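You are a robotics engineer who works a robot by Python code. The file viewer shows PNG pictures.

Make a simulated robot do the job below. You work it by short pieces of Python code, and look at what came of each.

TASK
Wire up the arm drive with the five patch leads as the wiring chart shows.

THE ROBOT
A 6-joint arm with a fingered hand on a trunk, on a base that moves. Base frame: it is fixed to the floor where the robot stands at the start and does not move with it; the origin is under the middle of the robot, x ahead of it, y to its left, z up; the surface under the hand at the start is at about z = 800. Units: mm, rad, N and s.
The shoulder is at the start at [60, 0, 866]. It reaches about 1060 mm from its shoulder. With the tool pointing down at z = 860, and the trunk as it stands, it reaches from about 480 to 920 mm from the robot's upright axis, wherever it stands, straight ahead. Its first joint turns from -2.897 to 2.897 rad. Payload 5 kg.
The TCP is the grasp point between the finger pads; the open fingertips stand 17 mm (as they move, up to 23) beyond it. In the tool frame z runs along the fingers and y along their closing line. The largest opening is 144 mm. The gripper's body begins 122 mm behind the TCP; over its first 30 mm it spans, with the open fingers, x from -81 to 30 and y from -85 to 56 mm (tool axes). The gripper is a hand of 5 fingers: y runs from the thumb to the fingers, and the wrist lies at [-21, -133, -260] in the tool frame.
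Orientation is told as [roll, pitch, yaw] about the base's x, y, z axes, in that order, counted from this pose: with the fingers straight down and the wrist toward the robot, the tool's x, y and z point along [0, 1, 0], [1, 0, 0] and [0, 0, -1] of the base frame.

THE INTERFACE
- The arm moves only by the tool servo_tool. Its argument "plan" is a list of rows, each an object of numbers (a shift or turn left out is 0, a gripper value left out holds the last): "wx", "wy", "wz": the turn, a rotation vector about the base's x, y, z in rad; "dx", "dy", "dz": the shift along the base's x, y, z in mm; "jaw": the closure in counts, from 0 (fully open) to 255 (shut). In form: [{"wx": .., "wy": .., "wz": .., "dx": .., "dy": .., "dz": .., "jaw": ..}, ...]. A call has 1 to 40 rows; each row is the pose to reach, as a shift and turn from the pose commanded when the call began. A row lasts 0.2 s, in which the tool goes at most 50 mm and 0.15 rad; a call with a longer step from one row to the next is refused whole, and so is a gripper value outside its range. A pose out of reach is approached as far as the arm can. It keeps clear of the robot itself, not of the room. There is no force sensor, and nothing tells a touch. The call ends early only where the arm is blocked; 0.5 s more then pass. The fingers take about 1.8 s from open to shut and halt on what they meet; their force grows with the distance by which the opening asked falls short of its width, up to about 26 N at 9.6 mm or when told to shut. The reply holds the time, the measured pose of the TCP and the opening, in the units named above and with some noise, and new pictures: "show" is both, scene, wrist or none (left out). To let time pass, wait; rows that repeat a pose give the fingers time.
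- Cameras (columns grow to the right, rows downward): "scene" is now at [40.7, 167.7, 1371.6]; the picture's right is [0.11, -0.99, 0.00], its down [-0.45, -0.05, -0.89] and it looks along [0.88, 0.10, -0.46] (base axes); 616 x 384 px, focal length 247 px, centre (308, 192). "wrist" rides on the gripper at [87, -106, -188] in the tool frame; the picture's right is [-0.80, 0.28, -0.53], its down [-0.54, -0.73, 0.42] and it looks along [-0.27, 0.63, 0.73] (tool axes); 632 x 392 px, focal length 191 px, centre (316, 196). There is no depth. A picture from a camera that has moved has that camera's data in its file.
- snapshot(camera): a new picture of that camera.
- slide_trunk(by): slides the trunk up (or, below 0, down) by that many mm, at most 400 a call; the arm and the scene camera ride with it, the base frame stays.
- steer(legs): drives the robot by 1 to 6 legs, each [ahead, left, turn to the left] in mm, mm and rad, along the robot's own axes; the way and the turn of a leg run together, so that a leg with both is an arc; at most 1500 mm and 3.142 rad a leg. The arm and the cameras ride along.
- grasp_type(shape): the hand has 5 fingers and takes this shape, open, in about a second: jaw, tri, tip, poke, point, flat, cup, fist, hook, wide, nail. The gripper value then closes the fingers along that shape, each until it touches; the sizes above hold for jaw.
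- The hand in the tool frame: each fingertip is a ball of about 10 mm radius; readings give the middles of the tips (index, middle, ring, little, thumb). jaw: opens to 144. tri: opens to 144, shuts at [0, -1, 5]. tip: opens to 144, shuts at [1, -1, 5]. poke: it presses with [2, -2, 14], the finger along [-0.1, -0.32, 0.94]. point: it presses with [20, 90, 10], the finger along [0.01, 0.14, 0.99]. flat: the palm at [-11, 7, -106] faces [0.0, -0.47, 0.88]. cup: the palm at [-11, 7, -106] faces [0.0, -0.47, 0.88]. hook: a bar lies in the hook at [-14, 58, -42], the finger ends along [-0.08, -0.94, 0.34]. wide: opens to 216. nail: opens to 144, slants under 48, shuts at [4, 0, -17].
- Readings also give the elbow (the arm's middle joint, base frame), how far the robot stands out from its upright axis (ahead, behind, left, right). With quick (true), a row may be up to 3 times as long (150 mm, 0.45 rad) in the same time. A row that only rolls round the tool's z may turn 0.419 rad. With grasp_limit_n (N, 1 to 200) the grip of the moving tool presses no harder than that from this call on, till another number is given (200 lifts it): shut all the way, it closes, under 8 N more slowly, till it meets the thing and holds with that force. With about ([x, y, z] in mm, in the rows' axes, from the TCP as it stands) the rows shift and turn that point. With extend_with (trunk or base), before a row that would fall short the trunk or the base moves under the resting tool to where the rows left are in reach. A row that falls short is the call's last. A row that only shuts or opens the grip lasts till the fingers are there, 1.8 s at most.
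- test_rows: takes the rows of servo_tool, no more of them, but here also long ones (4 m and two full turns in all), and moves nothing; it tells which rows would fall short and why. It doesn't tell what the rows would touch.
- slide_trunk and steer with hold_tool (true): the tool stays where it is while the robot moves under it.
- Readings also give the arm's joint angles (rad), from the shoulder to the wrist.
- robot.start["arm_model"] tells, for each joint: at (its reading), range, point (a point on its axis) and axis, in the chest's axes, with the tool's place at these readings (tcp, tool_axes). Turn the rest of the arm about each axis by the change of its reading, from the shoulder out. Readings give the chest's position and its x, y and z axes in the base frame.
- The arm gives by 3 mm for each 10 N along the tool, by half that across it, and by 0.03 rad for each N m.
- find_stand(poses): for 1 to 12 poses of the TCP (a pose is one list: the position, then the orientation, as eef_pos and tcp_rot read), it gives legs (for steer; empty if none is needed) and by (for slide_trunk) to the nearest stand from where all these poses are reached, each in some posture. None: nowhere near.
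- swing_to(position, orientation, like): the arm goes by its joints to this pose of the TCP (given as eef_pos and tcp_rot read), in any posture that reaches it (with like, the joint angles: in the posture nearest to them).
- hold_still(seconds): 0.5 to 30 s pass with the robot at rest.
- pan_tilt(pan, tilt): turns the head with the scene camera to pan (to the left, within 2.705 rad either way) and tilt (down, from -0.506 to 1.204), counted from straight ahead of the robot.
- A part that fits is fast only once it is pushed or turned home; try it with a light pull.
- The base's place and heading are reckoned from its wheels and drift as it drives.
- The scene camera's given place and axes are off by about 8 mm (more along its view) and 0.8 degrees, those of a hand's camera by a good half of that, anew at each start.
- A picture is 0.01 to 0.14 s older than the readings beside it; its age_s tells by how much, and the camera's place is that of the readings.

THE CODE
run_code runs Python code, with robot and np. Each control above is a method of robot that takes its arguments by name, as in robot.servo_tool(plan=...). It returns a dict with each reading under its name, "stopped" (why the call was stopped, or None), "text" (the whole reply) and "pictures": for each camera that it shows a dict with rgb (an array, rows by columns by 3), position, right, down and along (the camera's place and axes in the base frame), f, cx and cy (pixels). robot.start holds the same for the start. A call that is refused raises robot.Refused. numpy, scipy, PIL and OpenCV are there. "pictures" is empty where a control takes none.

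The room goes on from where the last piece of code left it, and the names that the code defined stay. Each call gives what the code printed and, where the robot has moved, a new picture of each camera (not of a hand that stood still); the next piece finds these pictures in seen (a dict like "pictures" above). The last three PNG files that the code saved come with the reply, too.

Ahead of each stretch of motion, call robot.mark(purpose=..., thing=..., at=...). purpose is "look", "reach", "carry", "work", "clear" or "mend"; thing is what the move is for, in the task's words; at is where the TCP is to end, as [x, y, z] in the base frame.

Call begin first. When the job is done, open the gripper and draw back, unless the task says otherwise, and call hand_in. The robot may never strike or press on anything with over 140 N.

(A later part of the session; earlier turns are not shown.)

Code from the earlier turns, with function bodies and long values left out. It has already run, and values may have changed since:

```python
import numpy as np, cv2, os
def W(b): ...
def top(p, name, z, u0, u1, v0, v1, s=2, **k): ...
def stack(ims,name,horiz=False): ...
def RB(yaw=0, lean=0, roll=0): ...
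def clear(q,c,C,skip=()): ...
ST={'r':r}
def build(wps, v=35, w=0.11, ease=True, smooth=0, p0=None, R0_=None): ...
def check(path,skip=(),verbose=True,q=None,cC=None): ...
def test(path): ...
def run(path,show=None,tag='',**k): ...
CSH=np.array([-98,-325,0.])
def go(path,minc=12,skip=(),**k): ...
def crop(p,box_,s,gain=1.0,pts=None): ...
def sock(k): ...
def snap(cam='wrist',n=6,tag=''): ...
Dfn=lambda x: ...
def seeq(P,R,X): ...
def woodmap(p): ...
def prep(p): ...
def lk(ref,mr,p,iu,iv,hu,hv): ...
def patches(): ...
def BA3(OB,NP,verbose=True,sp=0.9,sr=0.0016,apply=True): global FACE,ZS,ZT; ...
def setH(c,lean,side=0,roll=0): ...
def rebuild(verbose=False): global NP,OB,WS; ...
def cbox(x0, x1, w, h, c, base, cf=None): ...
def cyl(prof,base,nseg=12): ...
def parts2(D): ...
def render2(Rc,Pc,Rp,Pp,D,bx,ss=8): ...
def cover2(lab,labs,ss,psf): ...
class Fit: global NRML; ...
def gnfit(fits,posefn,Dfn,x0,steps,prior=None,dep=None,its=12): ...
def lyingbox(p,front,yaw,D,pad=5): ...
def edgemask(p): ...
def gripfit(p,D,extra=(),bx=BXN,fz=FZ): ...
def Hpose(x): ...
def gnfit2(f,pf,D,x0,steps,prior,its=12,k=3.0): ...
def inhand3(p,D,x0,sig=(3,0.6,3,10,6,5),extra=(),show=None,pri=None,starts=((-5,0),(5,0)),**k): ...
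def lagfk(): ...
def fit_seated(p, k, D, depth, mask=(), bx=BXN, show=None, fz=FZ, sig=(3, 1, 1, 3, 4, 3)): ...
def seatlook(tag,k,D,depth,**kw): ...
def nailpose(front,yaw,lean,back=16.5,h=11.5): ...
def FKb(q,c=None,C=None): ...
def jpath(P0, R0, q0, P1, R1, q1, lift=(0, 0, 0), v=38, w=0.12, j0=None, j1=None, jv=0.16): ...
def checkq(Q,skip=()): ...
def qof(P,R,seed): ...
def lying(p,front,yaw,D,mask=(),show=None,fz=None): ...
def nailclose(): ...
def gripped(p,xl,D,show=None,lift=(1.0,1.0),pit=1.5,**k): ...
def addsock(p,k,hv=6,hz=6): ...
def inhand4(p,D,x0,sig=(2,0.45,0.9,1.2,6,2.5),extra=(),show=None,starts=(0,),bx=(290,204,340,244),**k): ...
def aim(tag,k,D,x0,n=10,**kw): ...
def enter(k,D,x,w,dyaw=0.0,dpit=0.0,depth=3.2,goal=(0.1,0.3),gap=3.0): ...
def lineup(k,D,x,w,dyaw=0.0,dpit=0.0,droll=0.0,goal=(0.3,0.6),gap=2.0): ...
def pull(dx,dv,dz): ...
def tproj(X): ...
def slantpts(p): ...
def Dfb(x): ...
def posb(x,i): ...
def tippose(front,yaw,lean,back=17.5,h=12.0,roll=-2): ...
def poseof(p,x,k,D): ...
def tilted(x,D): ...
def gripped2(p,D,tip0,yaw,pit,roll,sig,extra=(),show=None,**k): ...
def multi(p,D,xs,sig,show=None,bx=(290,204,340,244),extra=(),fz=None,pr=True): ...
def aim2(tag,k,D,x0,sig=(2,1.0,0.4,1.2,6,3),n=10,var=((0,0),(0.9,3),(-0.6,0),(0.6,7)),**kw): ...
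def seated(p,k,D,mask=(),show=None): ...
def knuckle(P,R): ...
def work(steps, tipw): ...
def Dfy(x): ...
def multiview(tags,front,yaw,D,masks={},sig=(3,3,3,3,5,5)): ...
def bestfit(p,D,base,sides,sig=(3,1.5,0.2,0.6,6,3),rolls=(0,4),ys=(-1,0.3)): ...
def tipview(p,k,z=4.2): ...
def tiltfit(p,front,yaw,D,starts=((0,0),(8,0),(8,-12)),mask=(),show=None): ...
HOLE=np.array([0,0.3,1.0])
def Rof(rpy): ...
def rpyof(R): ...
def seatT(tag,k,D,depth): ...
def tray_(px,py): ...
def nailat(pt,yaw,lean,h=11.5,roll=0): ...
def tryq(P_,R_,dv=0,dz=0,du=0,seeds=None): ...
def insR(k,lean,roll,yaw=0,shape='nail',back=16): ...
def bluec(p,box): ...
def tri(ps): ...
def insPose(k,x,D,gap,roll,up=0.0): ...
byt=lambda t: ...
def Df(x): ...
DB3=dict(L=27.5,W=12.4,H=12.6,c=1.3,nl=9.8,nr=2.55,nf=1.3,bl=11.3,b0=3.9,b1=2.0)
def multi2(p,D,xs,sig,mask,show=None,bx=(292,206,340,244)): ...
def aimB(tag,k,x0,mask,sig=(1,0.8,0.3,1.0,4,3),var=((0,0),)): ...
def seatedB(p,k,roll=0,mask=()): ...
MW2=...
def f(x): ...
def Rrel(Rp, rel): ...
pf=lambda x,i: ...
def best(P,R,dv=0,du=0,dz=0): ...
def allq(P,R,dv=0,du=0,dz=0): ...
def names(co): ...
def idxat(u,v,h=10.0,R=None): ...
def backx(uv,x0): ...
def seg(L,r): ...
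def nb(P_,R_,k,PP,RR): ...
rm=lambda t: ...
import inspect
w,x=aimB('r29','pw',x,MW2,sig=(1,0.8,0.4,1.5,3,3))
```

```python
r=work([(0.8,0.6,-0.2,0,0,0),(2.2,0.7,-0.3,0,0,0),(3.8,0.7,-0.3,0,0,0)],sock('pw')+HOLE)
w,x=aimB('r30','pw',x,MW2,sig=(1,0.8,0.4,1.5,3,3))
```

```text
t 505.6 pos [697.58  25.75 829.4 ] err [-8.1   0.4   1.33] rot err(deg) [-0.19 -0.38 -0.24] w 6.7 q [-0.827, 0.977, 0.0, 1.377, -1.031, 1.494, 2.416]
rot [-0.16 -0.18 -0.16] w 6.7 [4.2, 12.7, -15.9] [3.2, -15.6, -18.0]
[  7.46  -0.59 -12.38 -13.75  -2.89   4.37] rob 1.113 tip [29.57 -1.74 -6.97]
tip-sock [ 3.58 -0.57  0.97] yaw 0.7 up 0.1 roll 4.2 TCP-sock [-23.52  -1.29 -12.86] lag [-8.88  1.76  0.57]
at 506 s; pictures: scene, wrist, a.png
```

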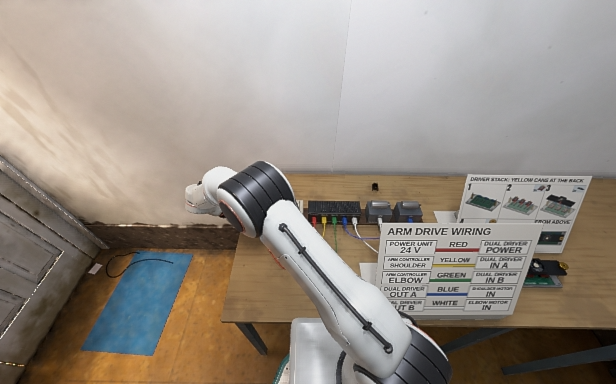

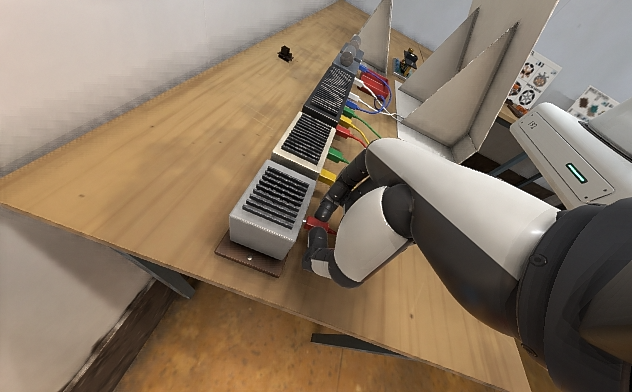

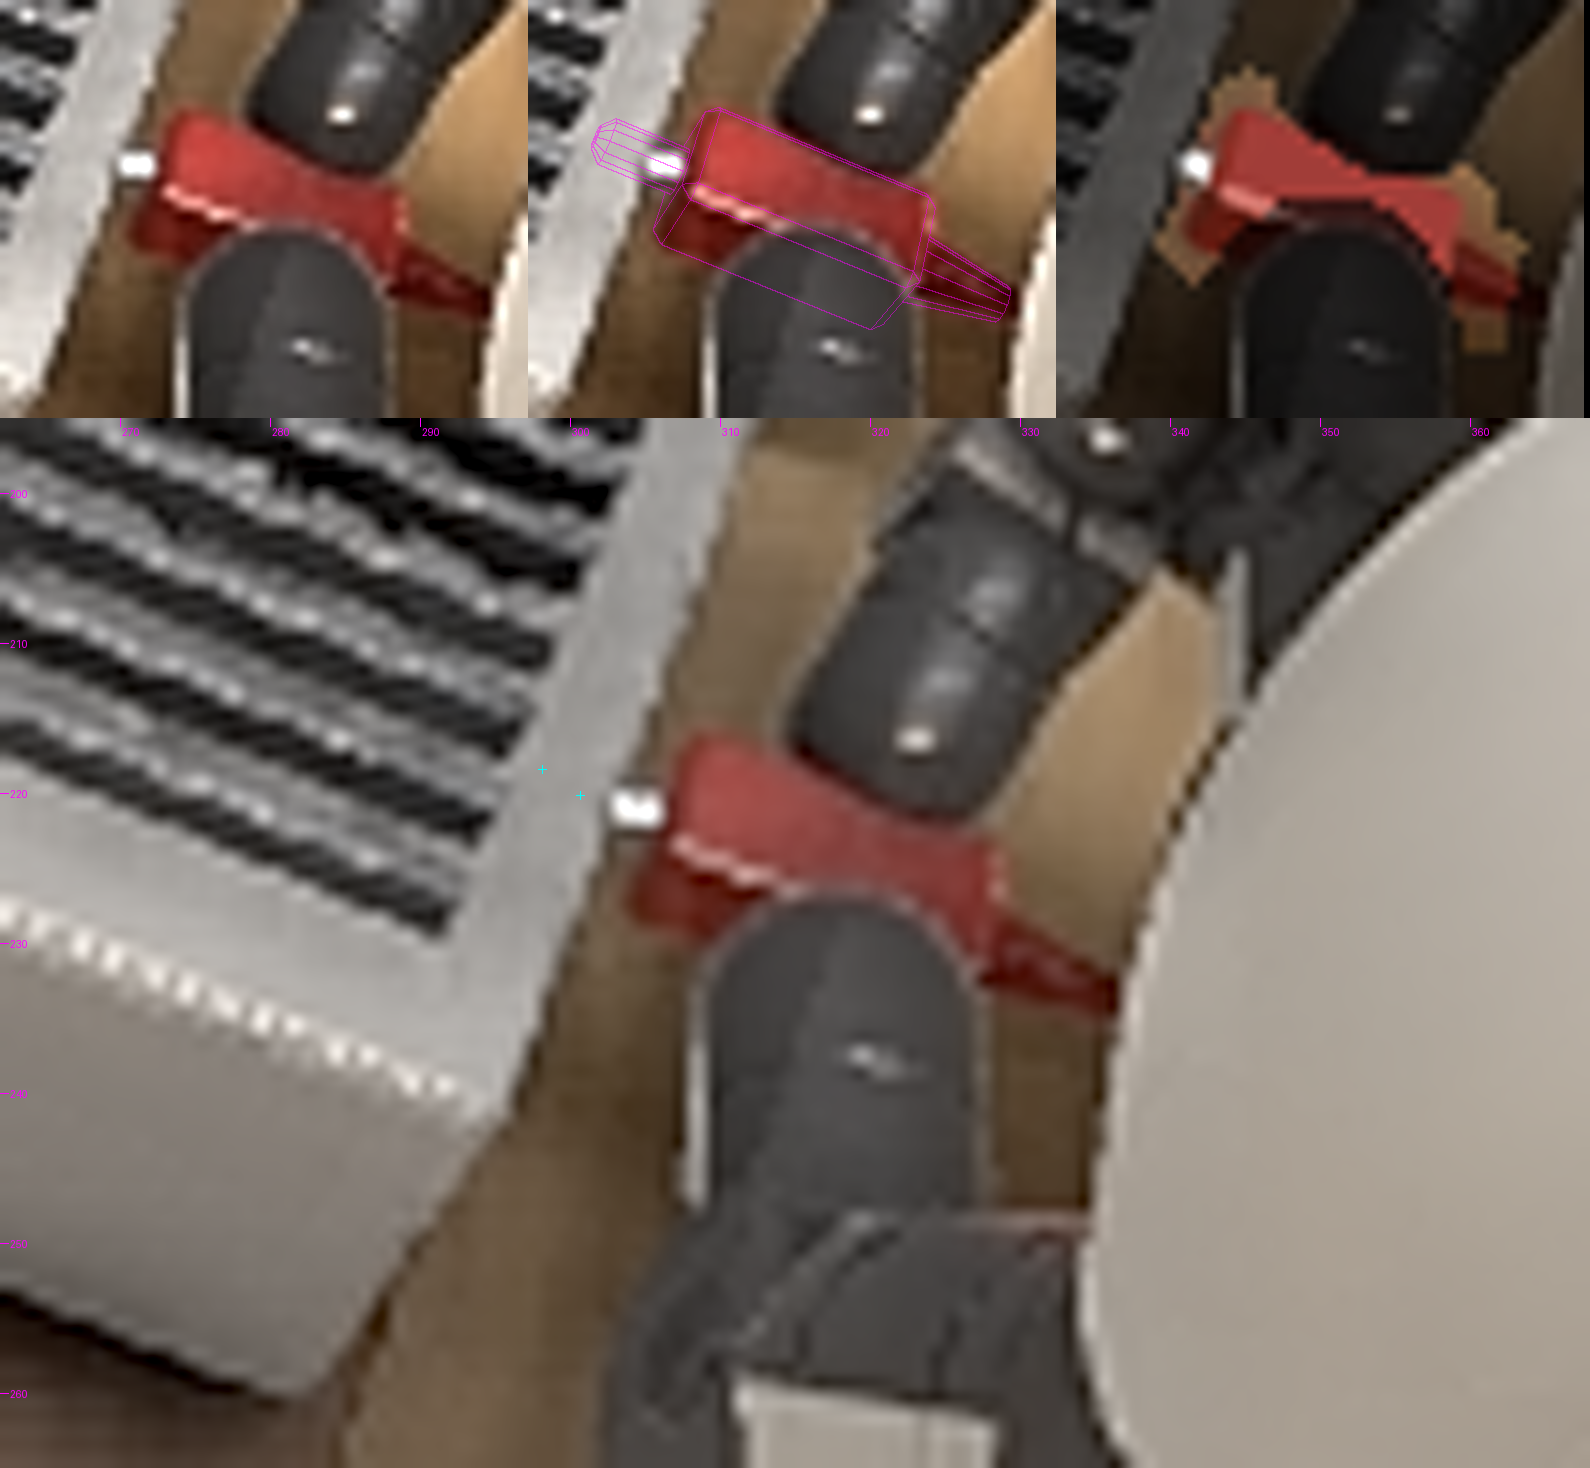

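```python
r=work([(1.4,0,0,0,0,0),(2.8,0,0,0,0,0),(4.2,0,0,0,0,0)],sock('pw')+HOLE)
w,x=aimB('r31','pw',x,MW2,sig=(1,0.8,0.4,1.5,3,3))
```

```text
t 506.4 pos [698.    25.33 829.1 ] err [-11.87  -0.03   1.03] rot err(deg) [-0.18 -0.27 -0.24] w 6.7 q [-0.826, 0.983, 0.0, 1.37, -1.033, 1.497, 2.412]
rot [-0.25 -0.2  -0.23] w 6.7 [4.2, 12.7, -15.9] [1.9, -16.0, -17.6]
[  7.73  -0.39 -12.29 -12.92  -5.22   5.75] rob 1.139 tip [29.86 -2.47 -7.22]
tip-sock [ 5.87 -0.4   0.65] yaw 2.9 up 0.9 roll 5.4 TCP-sock [-21.47  -1.83 -13.5 ] lag [-11.02   1.23  -0.06]
at 506 s; pictures: scene, wrist, a.png
```

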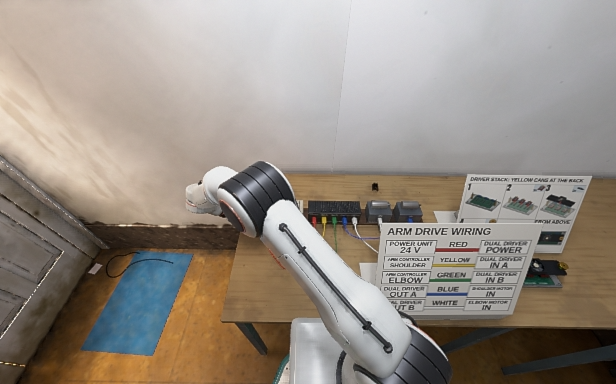

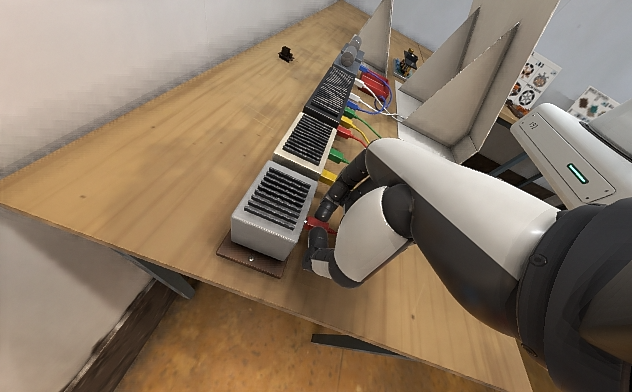

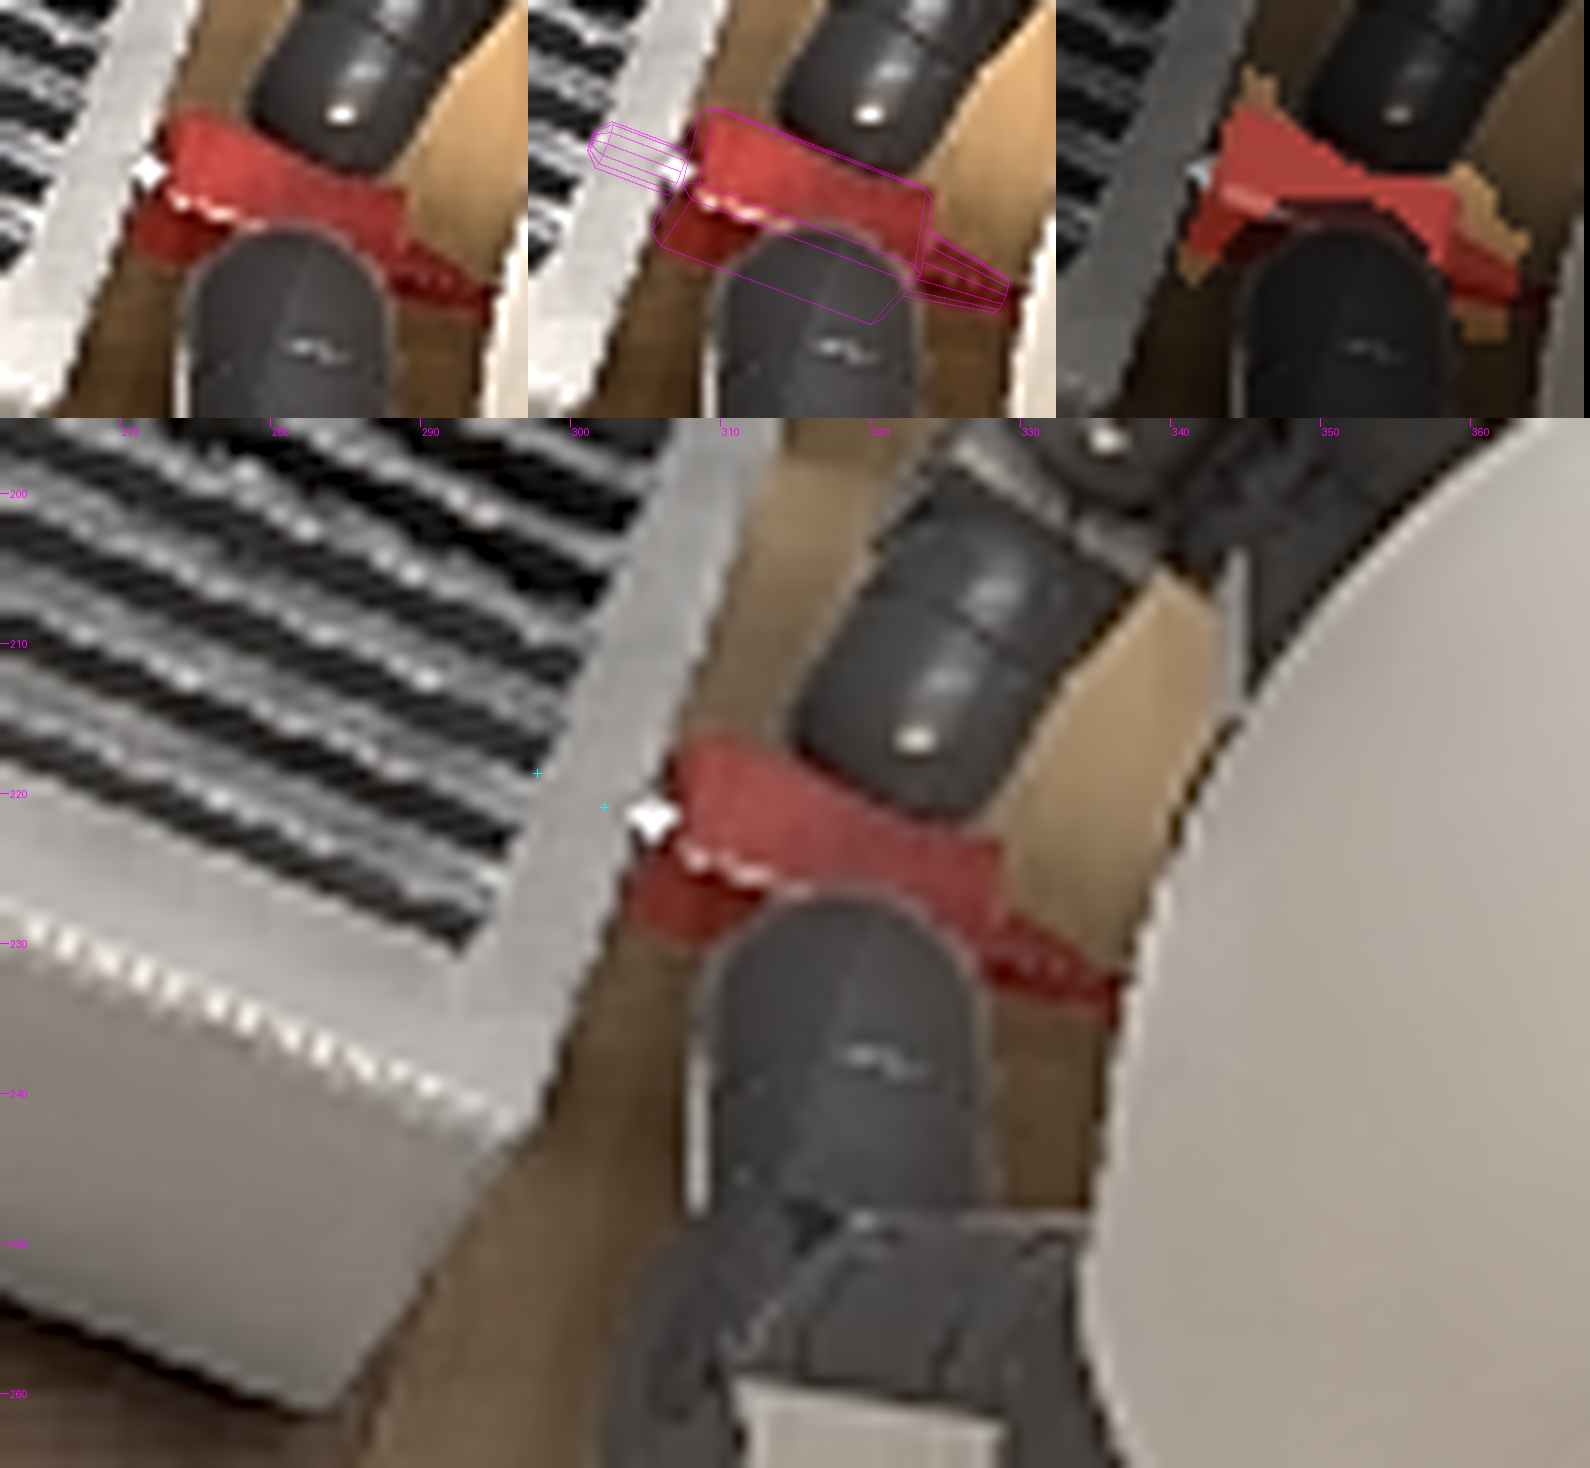

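```python
r=work([(0.3,1.0,0.4,0,0,0),(1.6,1.5,0.6,0,0,0),(3.2,1.5,0.6,0,0,0)],sock('pw')+HOLE)
w,x=aimB('r32','pw',x,MW2,sig=(1,0.8,0.4,1.5,3,3))
```

```text
t 507.3 pos [703.09  28.03 829.1 ] err [-9.99  1.17  0.43] rot err(deg) [-0.29 -0.15 -0.24] w 6.7 q [-0.82, 0.99, 0.0, 1.351, -1.035, 1.506, 2.4]
rot [-0.22 -0.13 -0.35] w 6.7 [4.7, 13.5, -16.1] [1.9, -16.0, -17.6]
[  7.45  -0.14 -12.23 -13.73  -5.03   4.02] rob 0.915 tip [29.52 -2.14 -6.84]
tip-sock [9.76 0.6  0.91] yaw 2.6 up 0.0 roll 3.8 TCP-sock [-17.35  -0.45 -12.76] lag [-10.09   1.1    0.08]
at 507 s; pictures: scene, wrist, a.png
```

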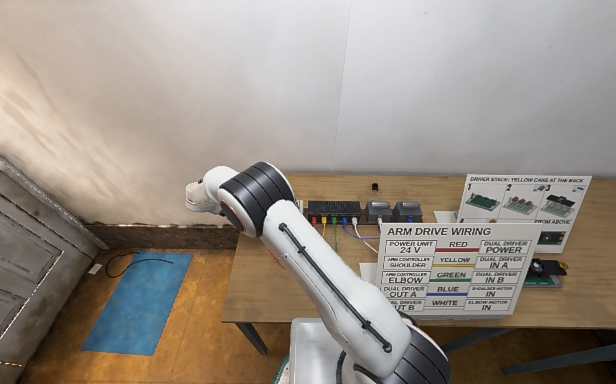

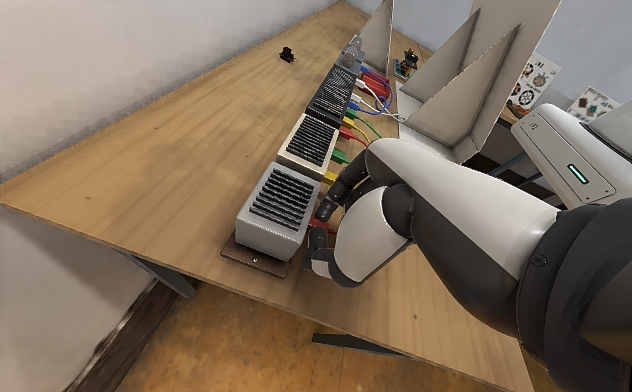

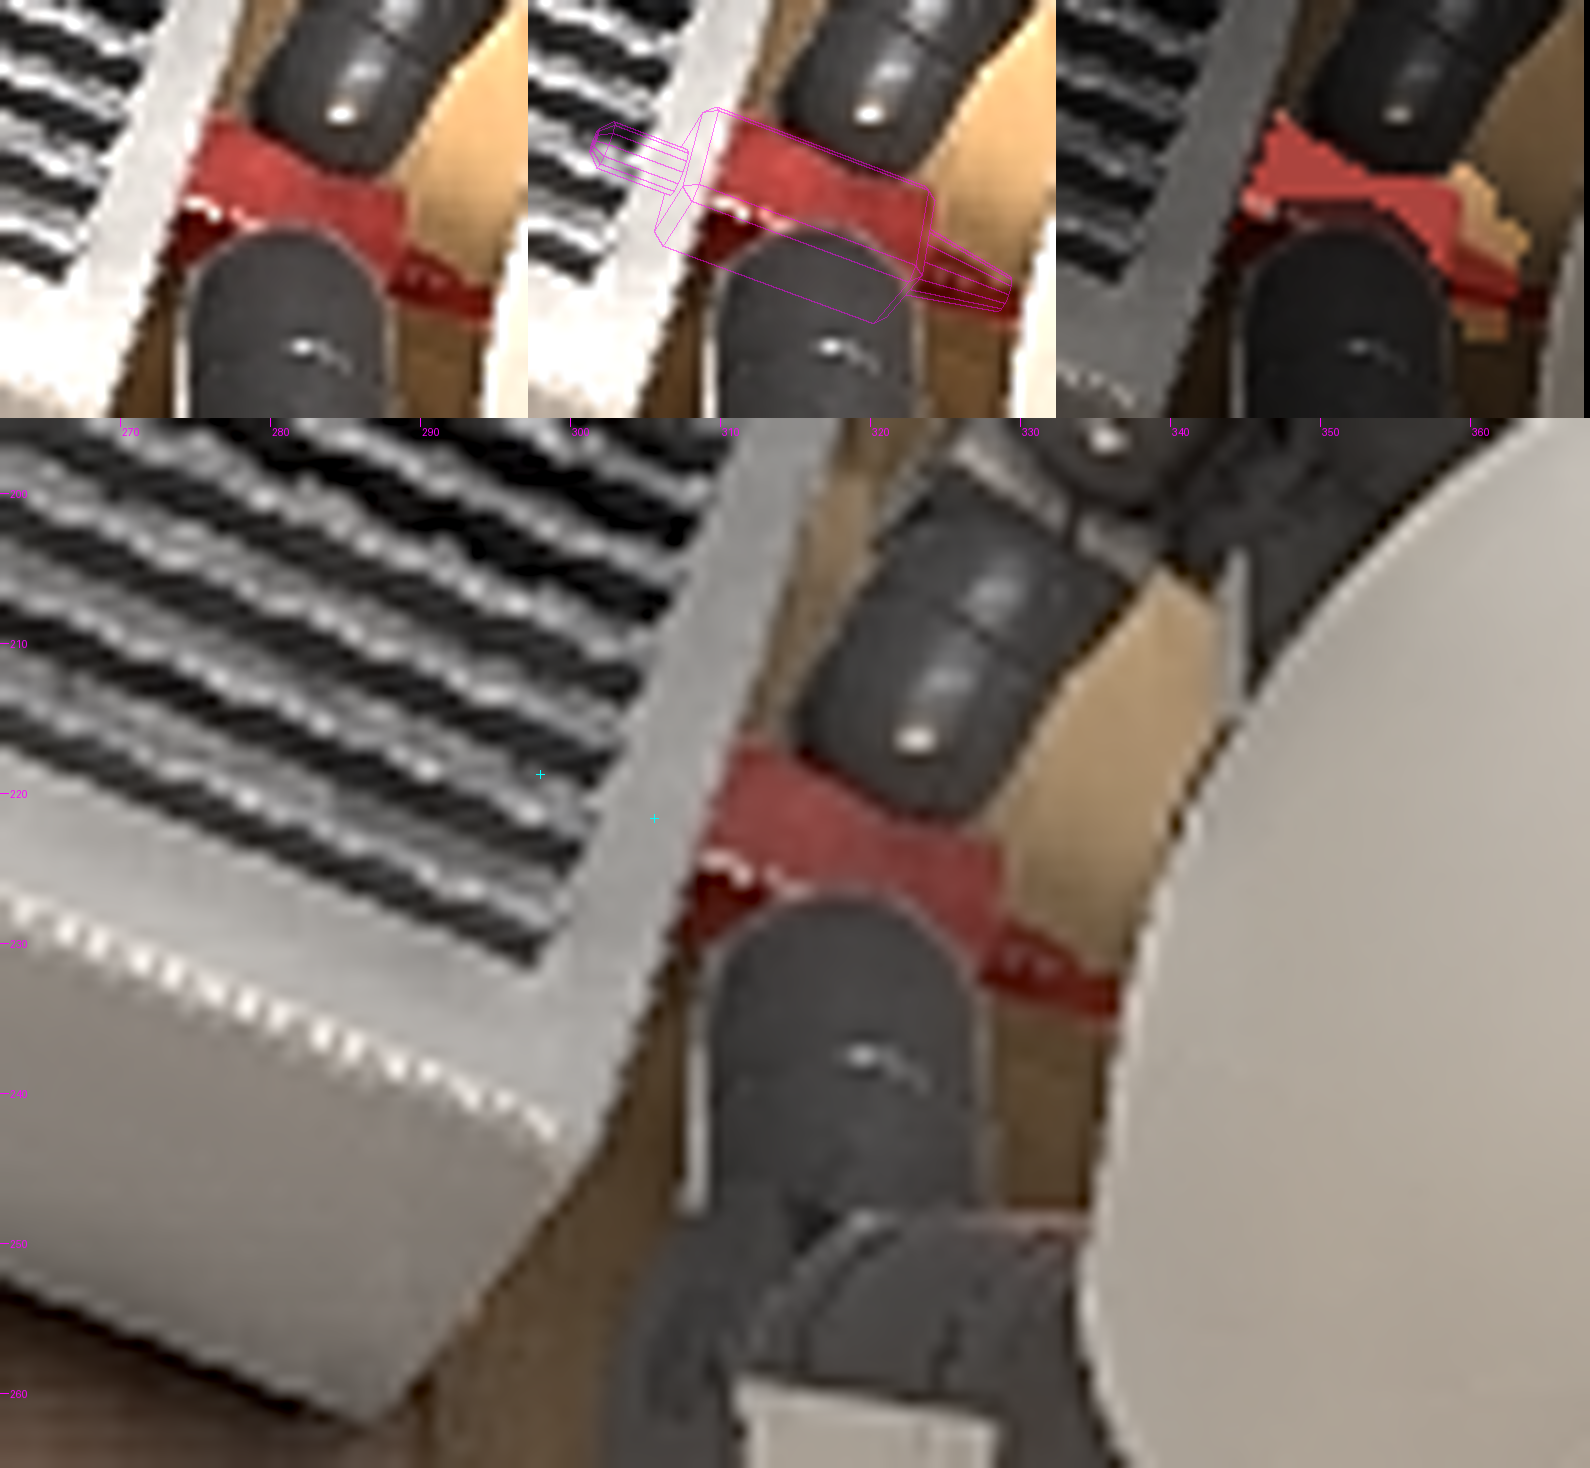

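```python
r=work([(1.2,0.1,0,0,0,0),(2.3,0.2,0,0,0,0),(3.2,0.2,0,0,0,0)],sock('pw')+HOLE)
w,x=aimB('r33','pw',x,MW2,sig=(1,0.8,0.4,1.5,3,3))
```

```text
t 508.2 pos [704.51  26.19 828.8 ] err [-11.77  -0.86   0.13] rot err(deg) [-0.24 -0.21 -0.36] w 6.7 q [-0.82, 0.993, 0.0, 1.346, -1.035, 1.508, 2.4]
rot [-0.23 -0.2  -0.4 ] w 6.7 [4.6, 13.0, -16.1] [1.9, -16.0, -17.6]
[  7.44   0.03 -12.29 -14.05  -2.28   3.  ] rob 0.921 tip [29.54 -0.87 -6.76]
tip-sock [10.5  -0.31  0.83] yaw -0.2 up -0.2 roll 2.8 TCP-sock [-16.58  -0.06 -12.8 ] lag [-12.51   1.3    0.04]
at 508 s; pictures: scene, wrist, a.png
```

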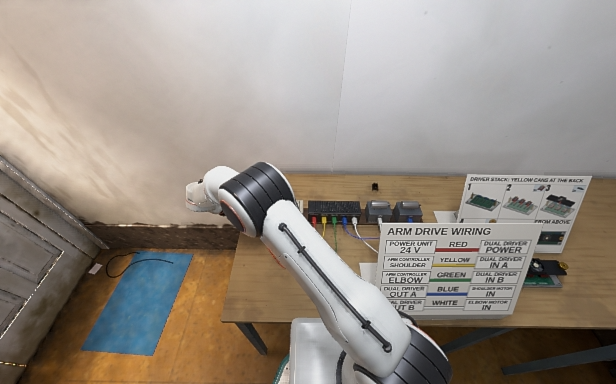

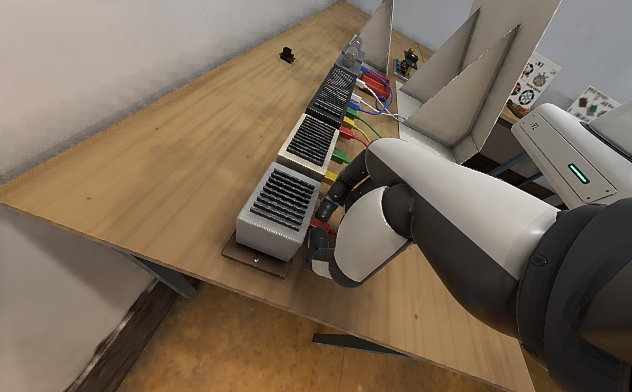

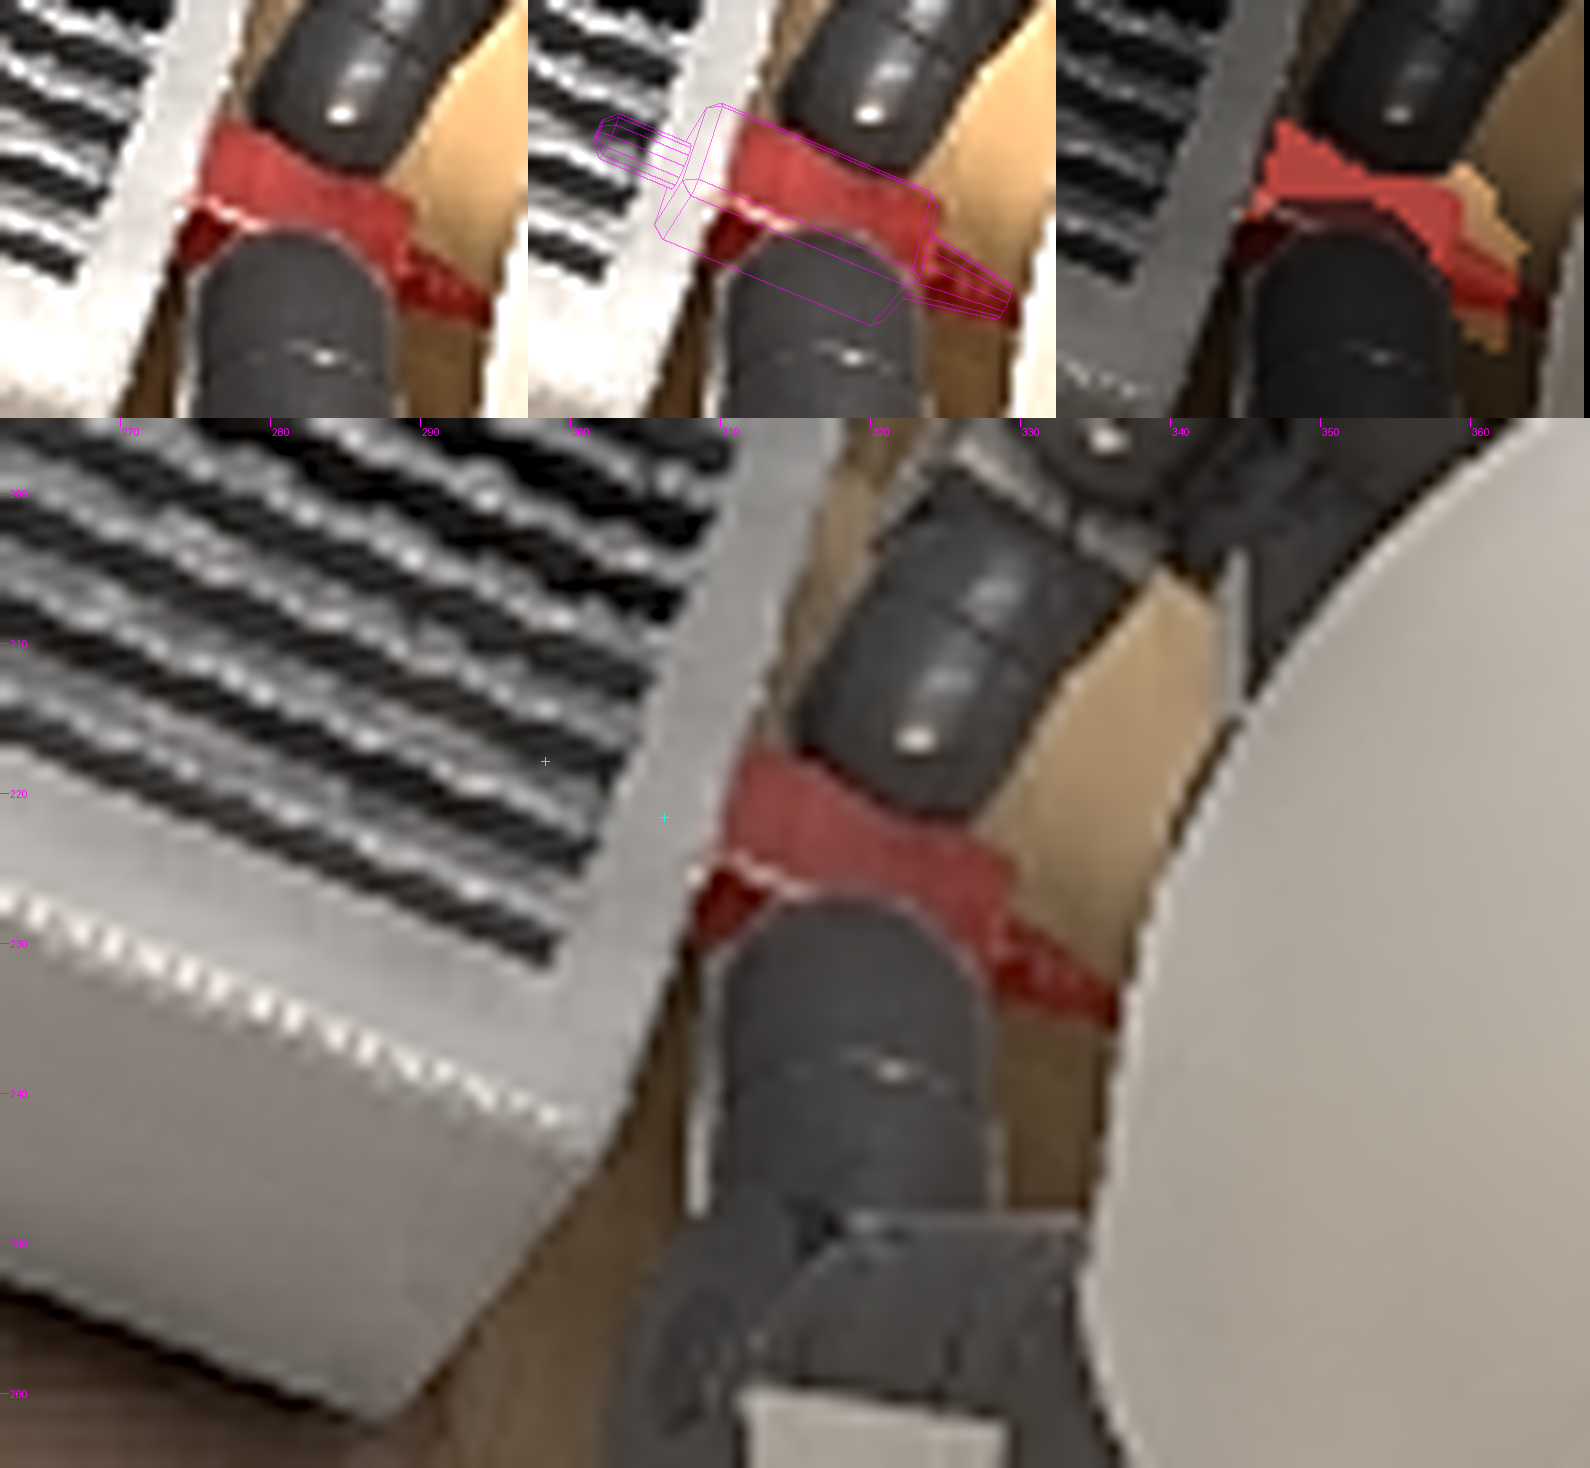

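```python
r=pull(-9.5,-0.5,0.2)
w,x=aimB('r34','pw',x,MW2,sig=(1,0.8,0.4,1.5,3,3))
```

```text
t 509.4 pos [702.03  27.39 829.3 ] err [-4.75  0.83  0.43] rot err(deg) [-0.06 -0.16 -0.01] w 6.7 q [-0.824, 0.983, 0.0, 1.365, -1.033, 1.497, 2.407]
rot [-0.11 -0.18 -0.06] w 6.7 [4.7, 13.0, -15.7] [3.4, -15.6, -17.9]
[  8.15  -0.28 -12.06 -14.39  -2.76   1.51] rob 0.989 tip [30.21 -1.37 -6.4 ]
tip-sock [9.84 0.23 1.  ] yaw 0.6 up -0.6 roll 1.4 TCP-sock [-18.    -0.13 -12.44] lag [-4.43  1.73  0.2 ]
at 509 s; pictures: scene, wrist, a.png
```

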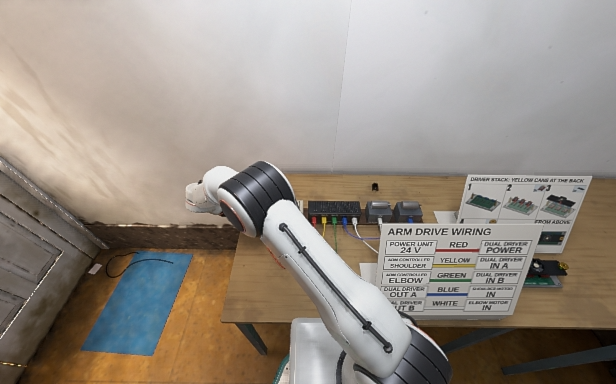

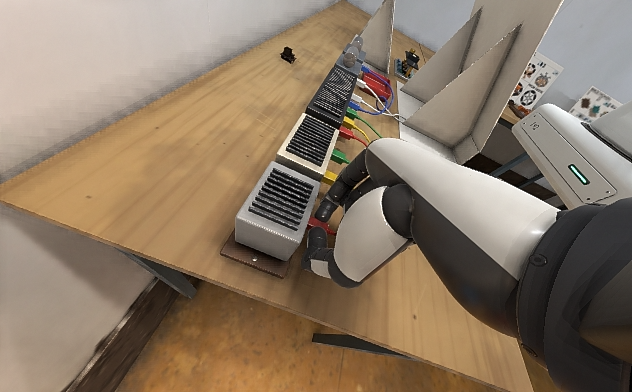

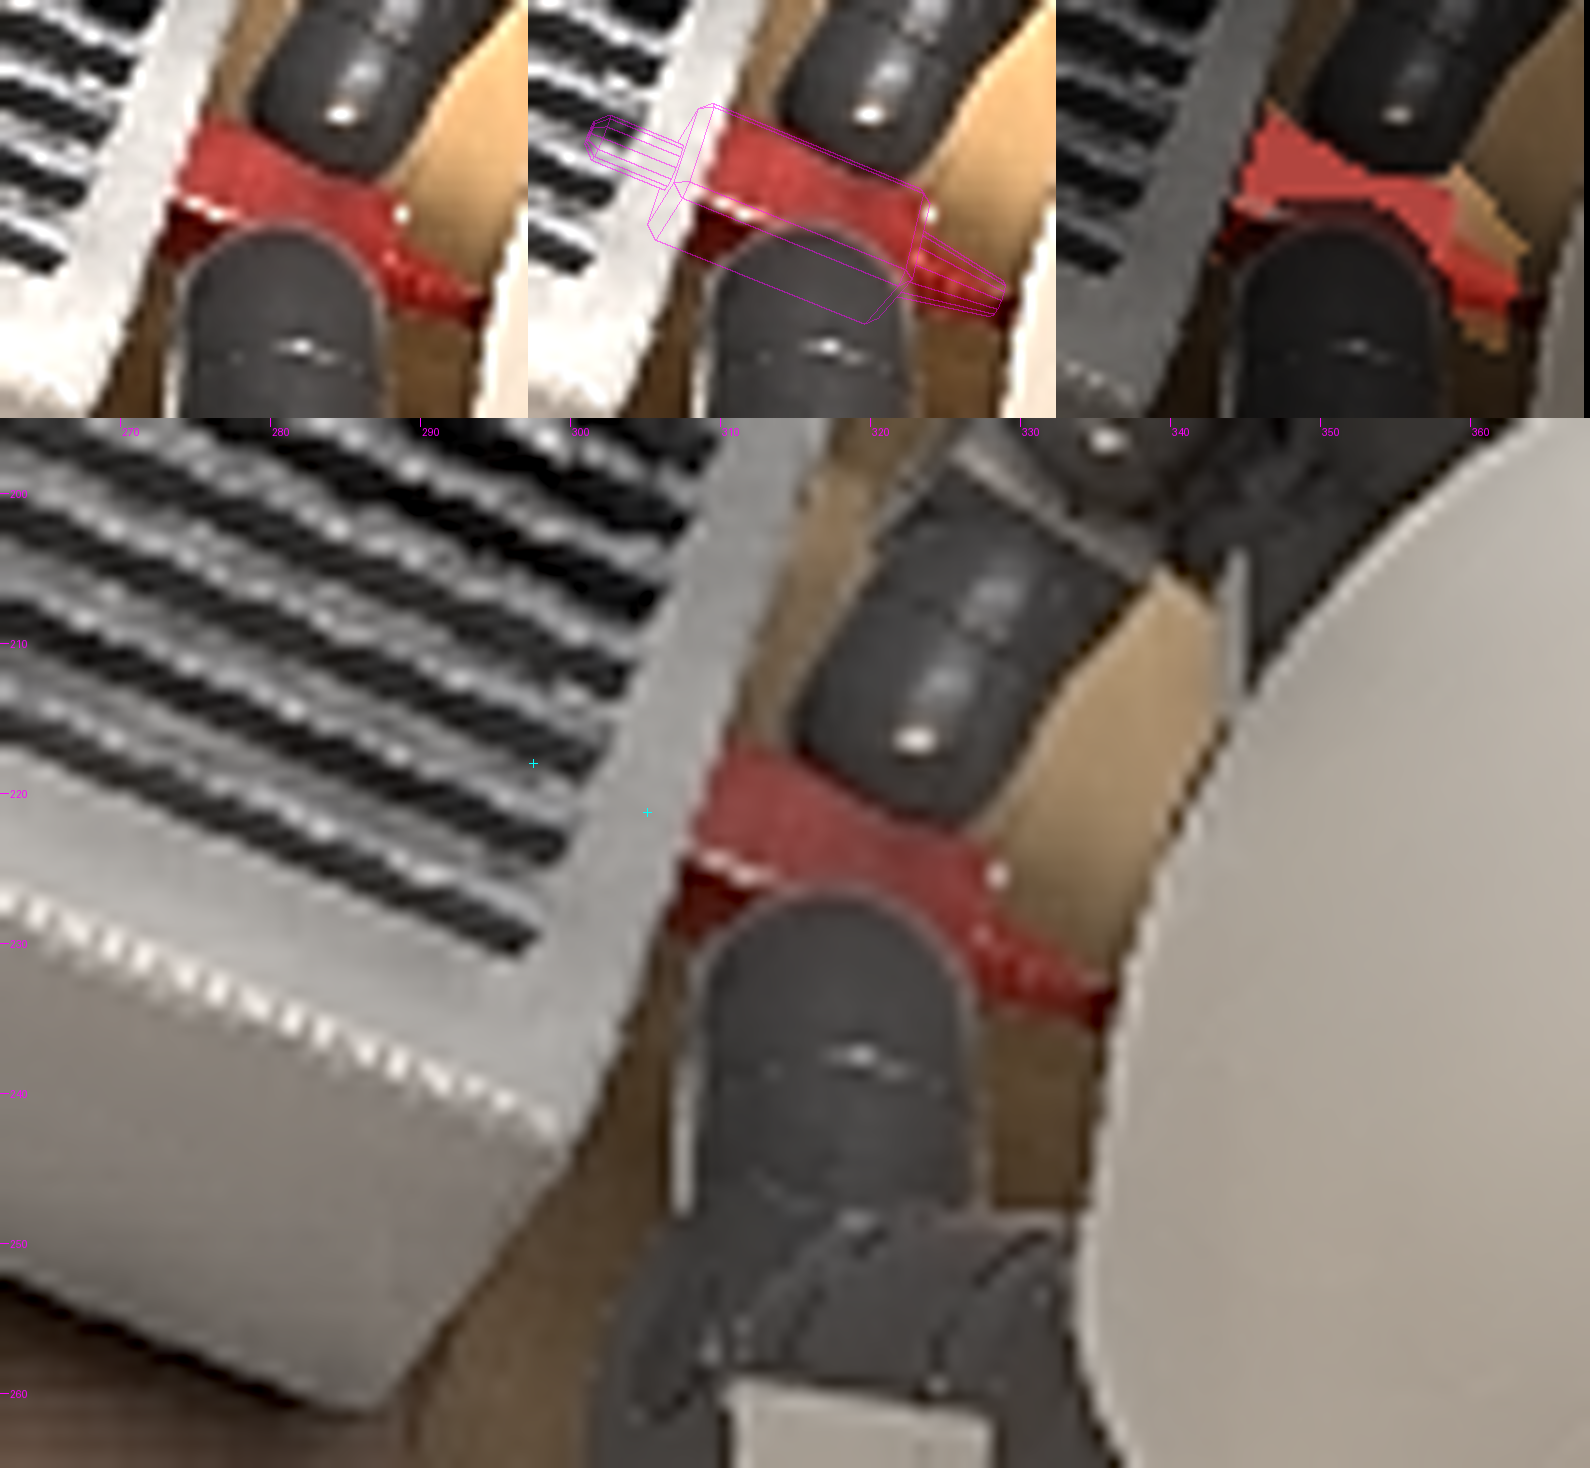

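```python
p0=ST['p'].copy();R0=ST['R'].copy()
pa=p0+[2.0,0,0]
robot.mark(purpose='clear',thing='red plug in POWER UNIT 24 V',at=[float(a) for a in W(pa+[-18,0,75])])
r=run([(pa,R0,255),(pa,R0,222)])
path=build([(pa+[-5,0,28],R0,220,12),(pa+[-18,0,75],R0,200,25)],smooth=1)
r=go(path,minc=5)
w=snap('wrist',10,tag='r35');rebuild()
xs=seatedB(w,'pw',0)
stack([crop(w,(220,100,420,300),6,1.2)],'a.png')
```

```text
t 511.1 pos [701.53  27.17 828.1 ] err [-7.24  0.62 -0.77] rot err(deg) [-0.06 -0.16 -0.13] w 19.1 q [-0.826, 0.984, 0.0, 1.361, -1.033, 1.501, 2.405]
rows 6 maxdq 0.04 qend [-0.83  0.83  0.    1.43 -1.05  1.59  2.32] bad [] {'dev': (0, 'hand', 0)}
NOT RUN every row is in reach
fingertips at the last pose, as now bent (base frame): [[479.0, 487.0, 921.0], [440.0, 486.0, 969.0], [420.0, 470.0, 977.0], [405.0, 461.0, 982.0], [451.0, 516.0, 923.0]]
r35 pw front-sock [0.09 0.13 0.86] down,yaw,roll [-0.66 -1.43  5.35] rob 1.62
at 511 s; pictures: scene, wrist, a.png
```

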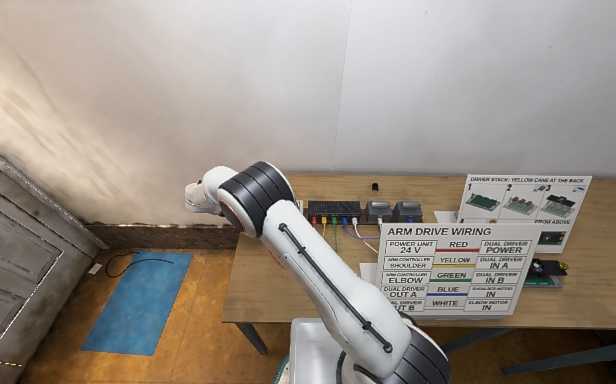

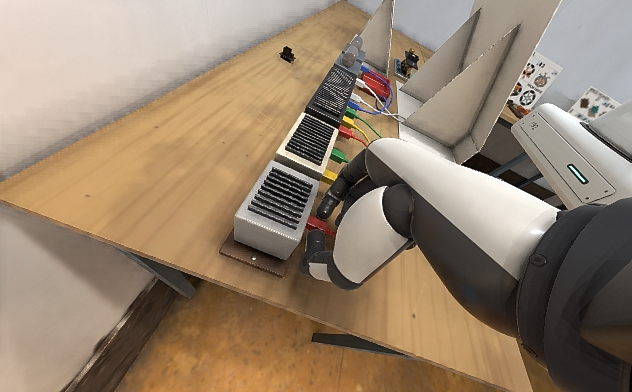

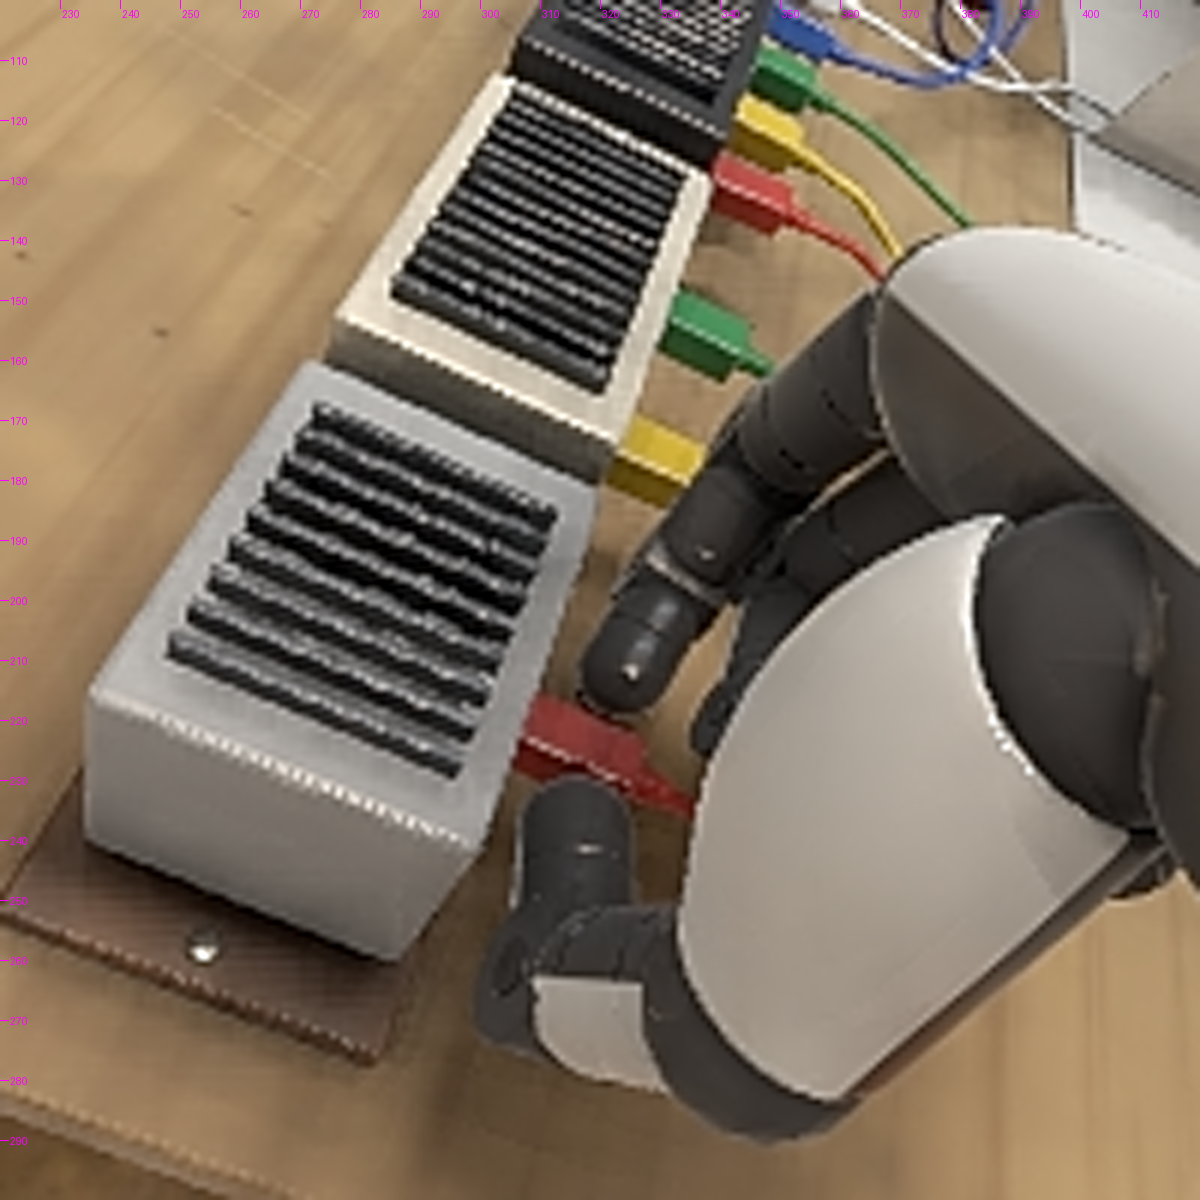

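```python
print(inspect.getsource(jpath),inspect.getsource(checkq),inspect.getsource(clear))
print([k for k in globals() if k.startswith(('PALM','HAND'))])
Rg=RB(90.7,0,30.5);Pg=np.array([586.9,-232.3,1079.2])+CSH
print(Pg,Rg)
pa=ST['p'].copy();R0=ST['R'].copy()
Ppre=Pg-80*Rg[:,2]
path=build([(pa+[-5,0,28],R0,220,12),(pa+[-18,0,75],R0,200,25),(np.array([640,-60,1060]),RB(25,-5,10),None,40),(np.array([580,-300,1170]),RB(60,0,22),None,40),(Ppre,Rg,None,40)],smooth=2)
check(path);print(test(path)[:200])
```

```text
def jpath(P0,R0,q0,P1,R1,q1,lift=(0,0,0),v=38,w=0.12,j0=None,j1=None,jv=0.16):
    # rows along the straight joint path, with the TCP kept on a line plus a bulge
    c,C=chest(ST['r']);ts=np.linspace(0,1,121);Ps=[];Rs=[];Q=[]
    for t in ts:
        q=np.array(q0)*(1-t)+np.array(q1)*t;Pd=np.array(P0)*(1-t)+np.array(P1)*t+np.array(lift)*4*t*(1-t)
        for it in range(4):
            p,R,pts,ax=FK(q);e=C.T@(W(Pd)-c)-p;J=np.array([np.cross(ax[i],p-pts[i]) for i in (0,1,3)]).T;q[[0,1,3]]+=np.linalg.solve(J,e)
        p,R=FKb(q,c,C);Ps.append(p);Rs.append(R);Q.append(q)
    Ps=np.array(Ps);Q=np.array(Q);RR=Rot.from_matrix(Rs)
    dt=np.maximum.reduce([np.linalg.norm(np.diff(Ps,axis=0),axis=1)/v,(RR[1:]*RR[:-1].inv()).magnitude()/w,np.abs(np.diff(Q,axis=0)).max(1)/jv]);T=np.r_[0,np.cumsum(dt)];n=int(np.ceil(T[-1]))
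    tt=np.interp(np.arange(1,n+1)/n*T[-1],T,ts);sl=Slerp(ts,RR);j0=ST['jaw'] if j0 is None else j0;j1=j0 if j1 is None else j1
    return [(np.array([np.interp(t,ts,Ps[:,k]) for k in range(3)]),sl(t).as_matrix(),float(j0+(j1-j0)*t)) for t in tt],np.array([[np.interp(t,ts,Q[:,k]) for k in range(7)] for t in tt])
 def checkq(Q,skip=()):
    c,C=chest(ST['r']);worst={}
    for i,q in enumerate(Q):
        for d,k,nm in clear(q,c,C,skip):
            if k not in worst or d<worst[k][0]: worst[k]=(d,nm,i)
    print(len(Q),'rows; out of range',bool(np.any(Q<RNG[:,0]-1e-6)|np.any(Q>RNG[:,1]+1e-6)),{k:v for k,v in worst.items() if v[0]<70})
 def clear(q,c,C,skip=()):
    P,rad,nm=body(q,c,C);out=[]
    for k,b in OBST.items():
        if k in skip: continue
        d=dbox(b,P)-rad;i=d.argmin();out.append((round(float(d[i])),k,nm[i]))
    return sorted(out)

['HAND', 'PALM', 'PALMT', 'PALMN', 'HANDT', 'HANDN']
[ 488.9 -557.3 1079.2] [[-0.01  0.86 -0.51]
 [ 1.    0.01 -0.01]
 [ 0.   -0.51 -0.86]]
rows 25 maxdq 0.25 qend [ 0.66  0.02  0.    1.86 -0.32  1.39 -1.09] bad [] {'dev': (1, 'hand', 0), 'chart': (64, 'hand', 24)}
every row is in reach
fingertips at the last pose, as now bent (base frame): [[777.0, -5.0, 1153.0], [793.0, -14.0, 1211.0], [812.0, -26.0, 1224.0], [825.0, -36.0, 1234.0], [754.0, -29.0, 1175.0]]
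at 511 s; pictures: scene, wrist
```

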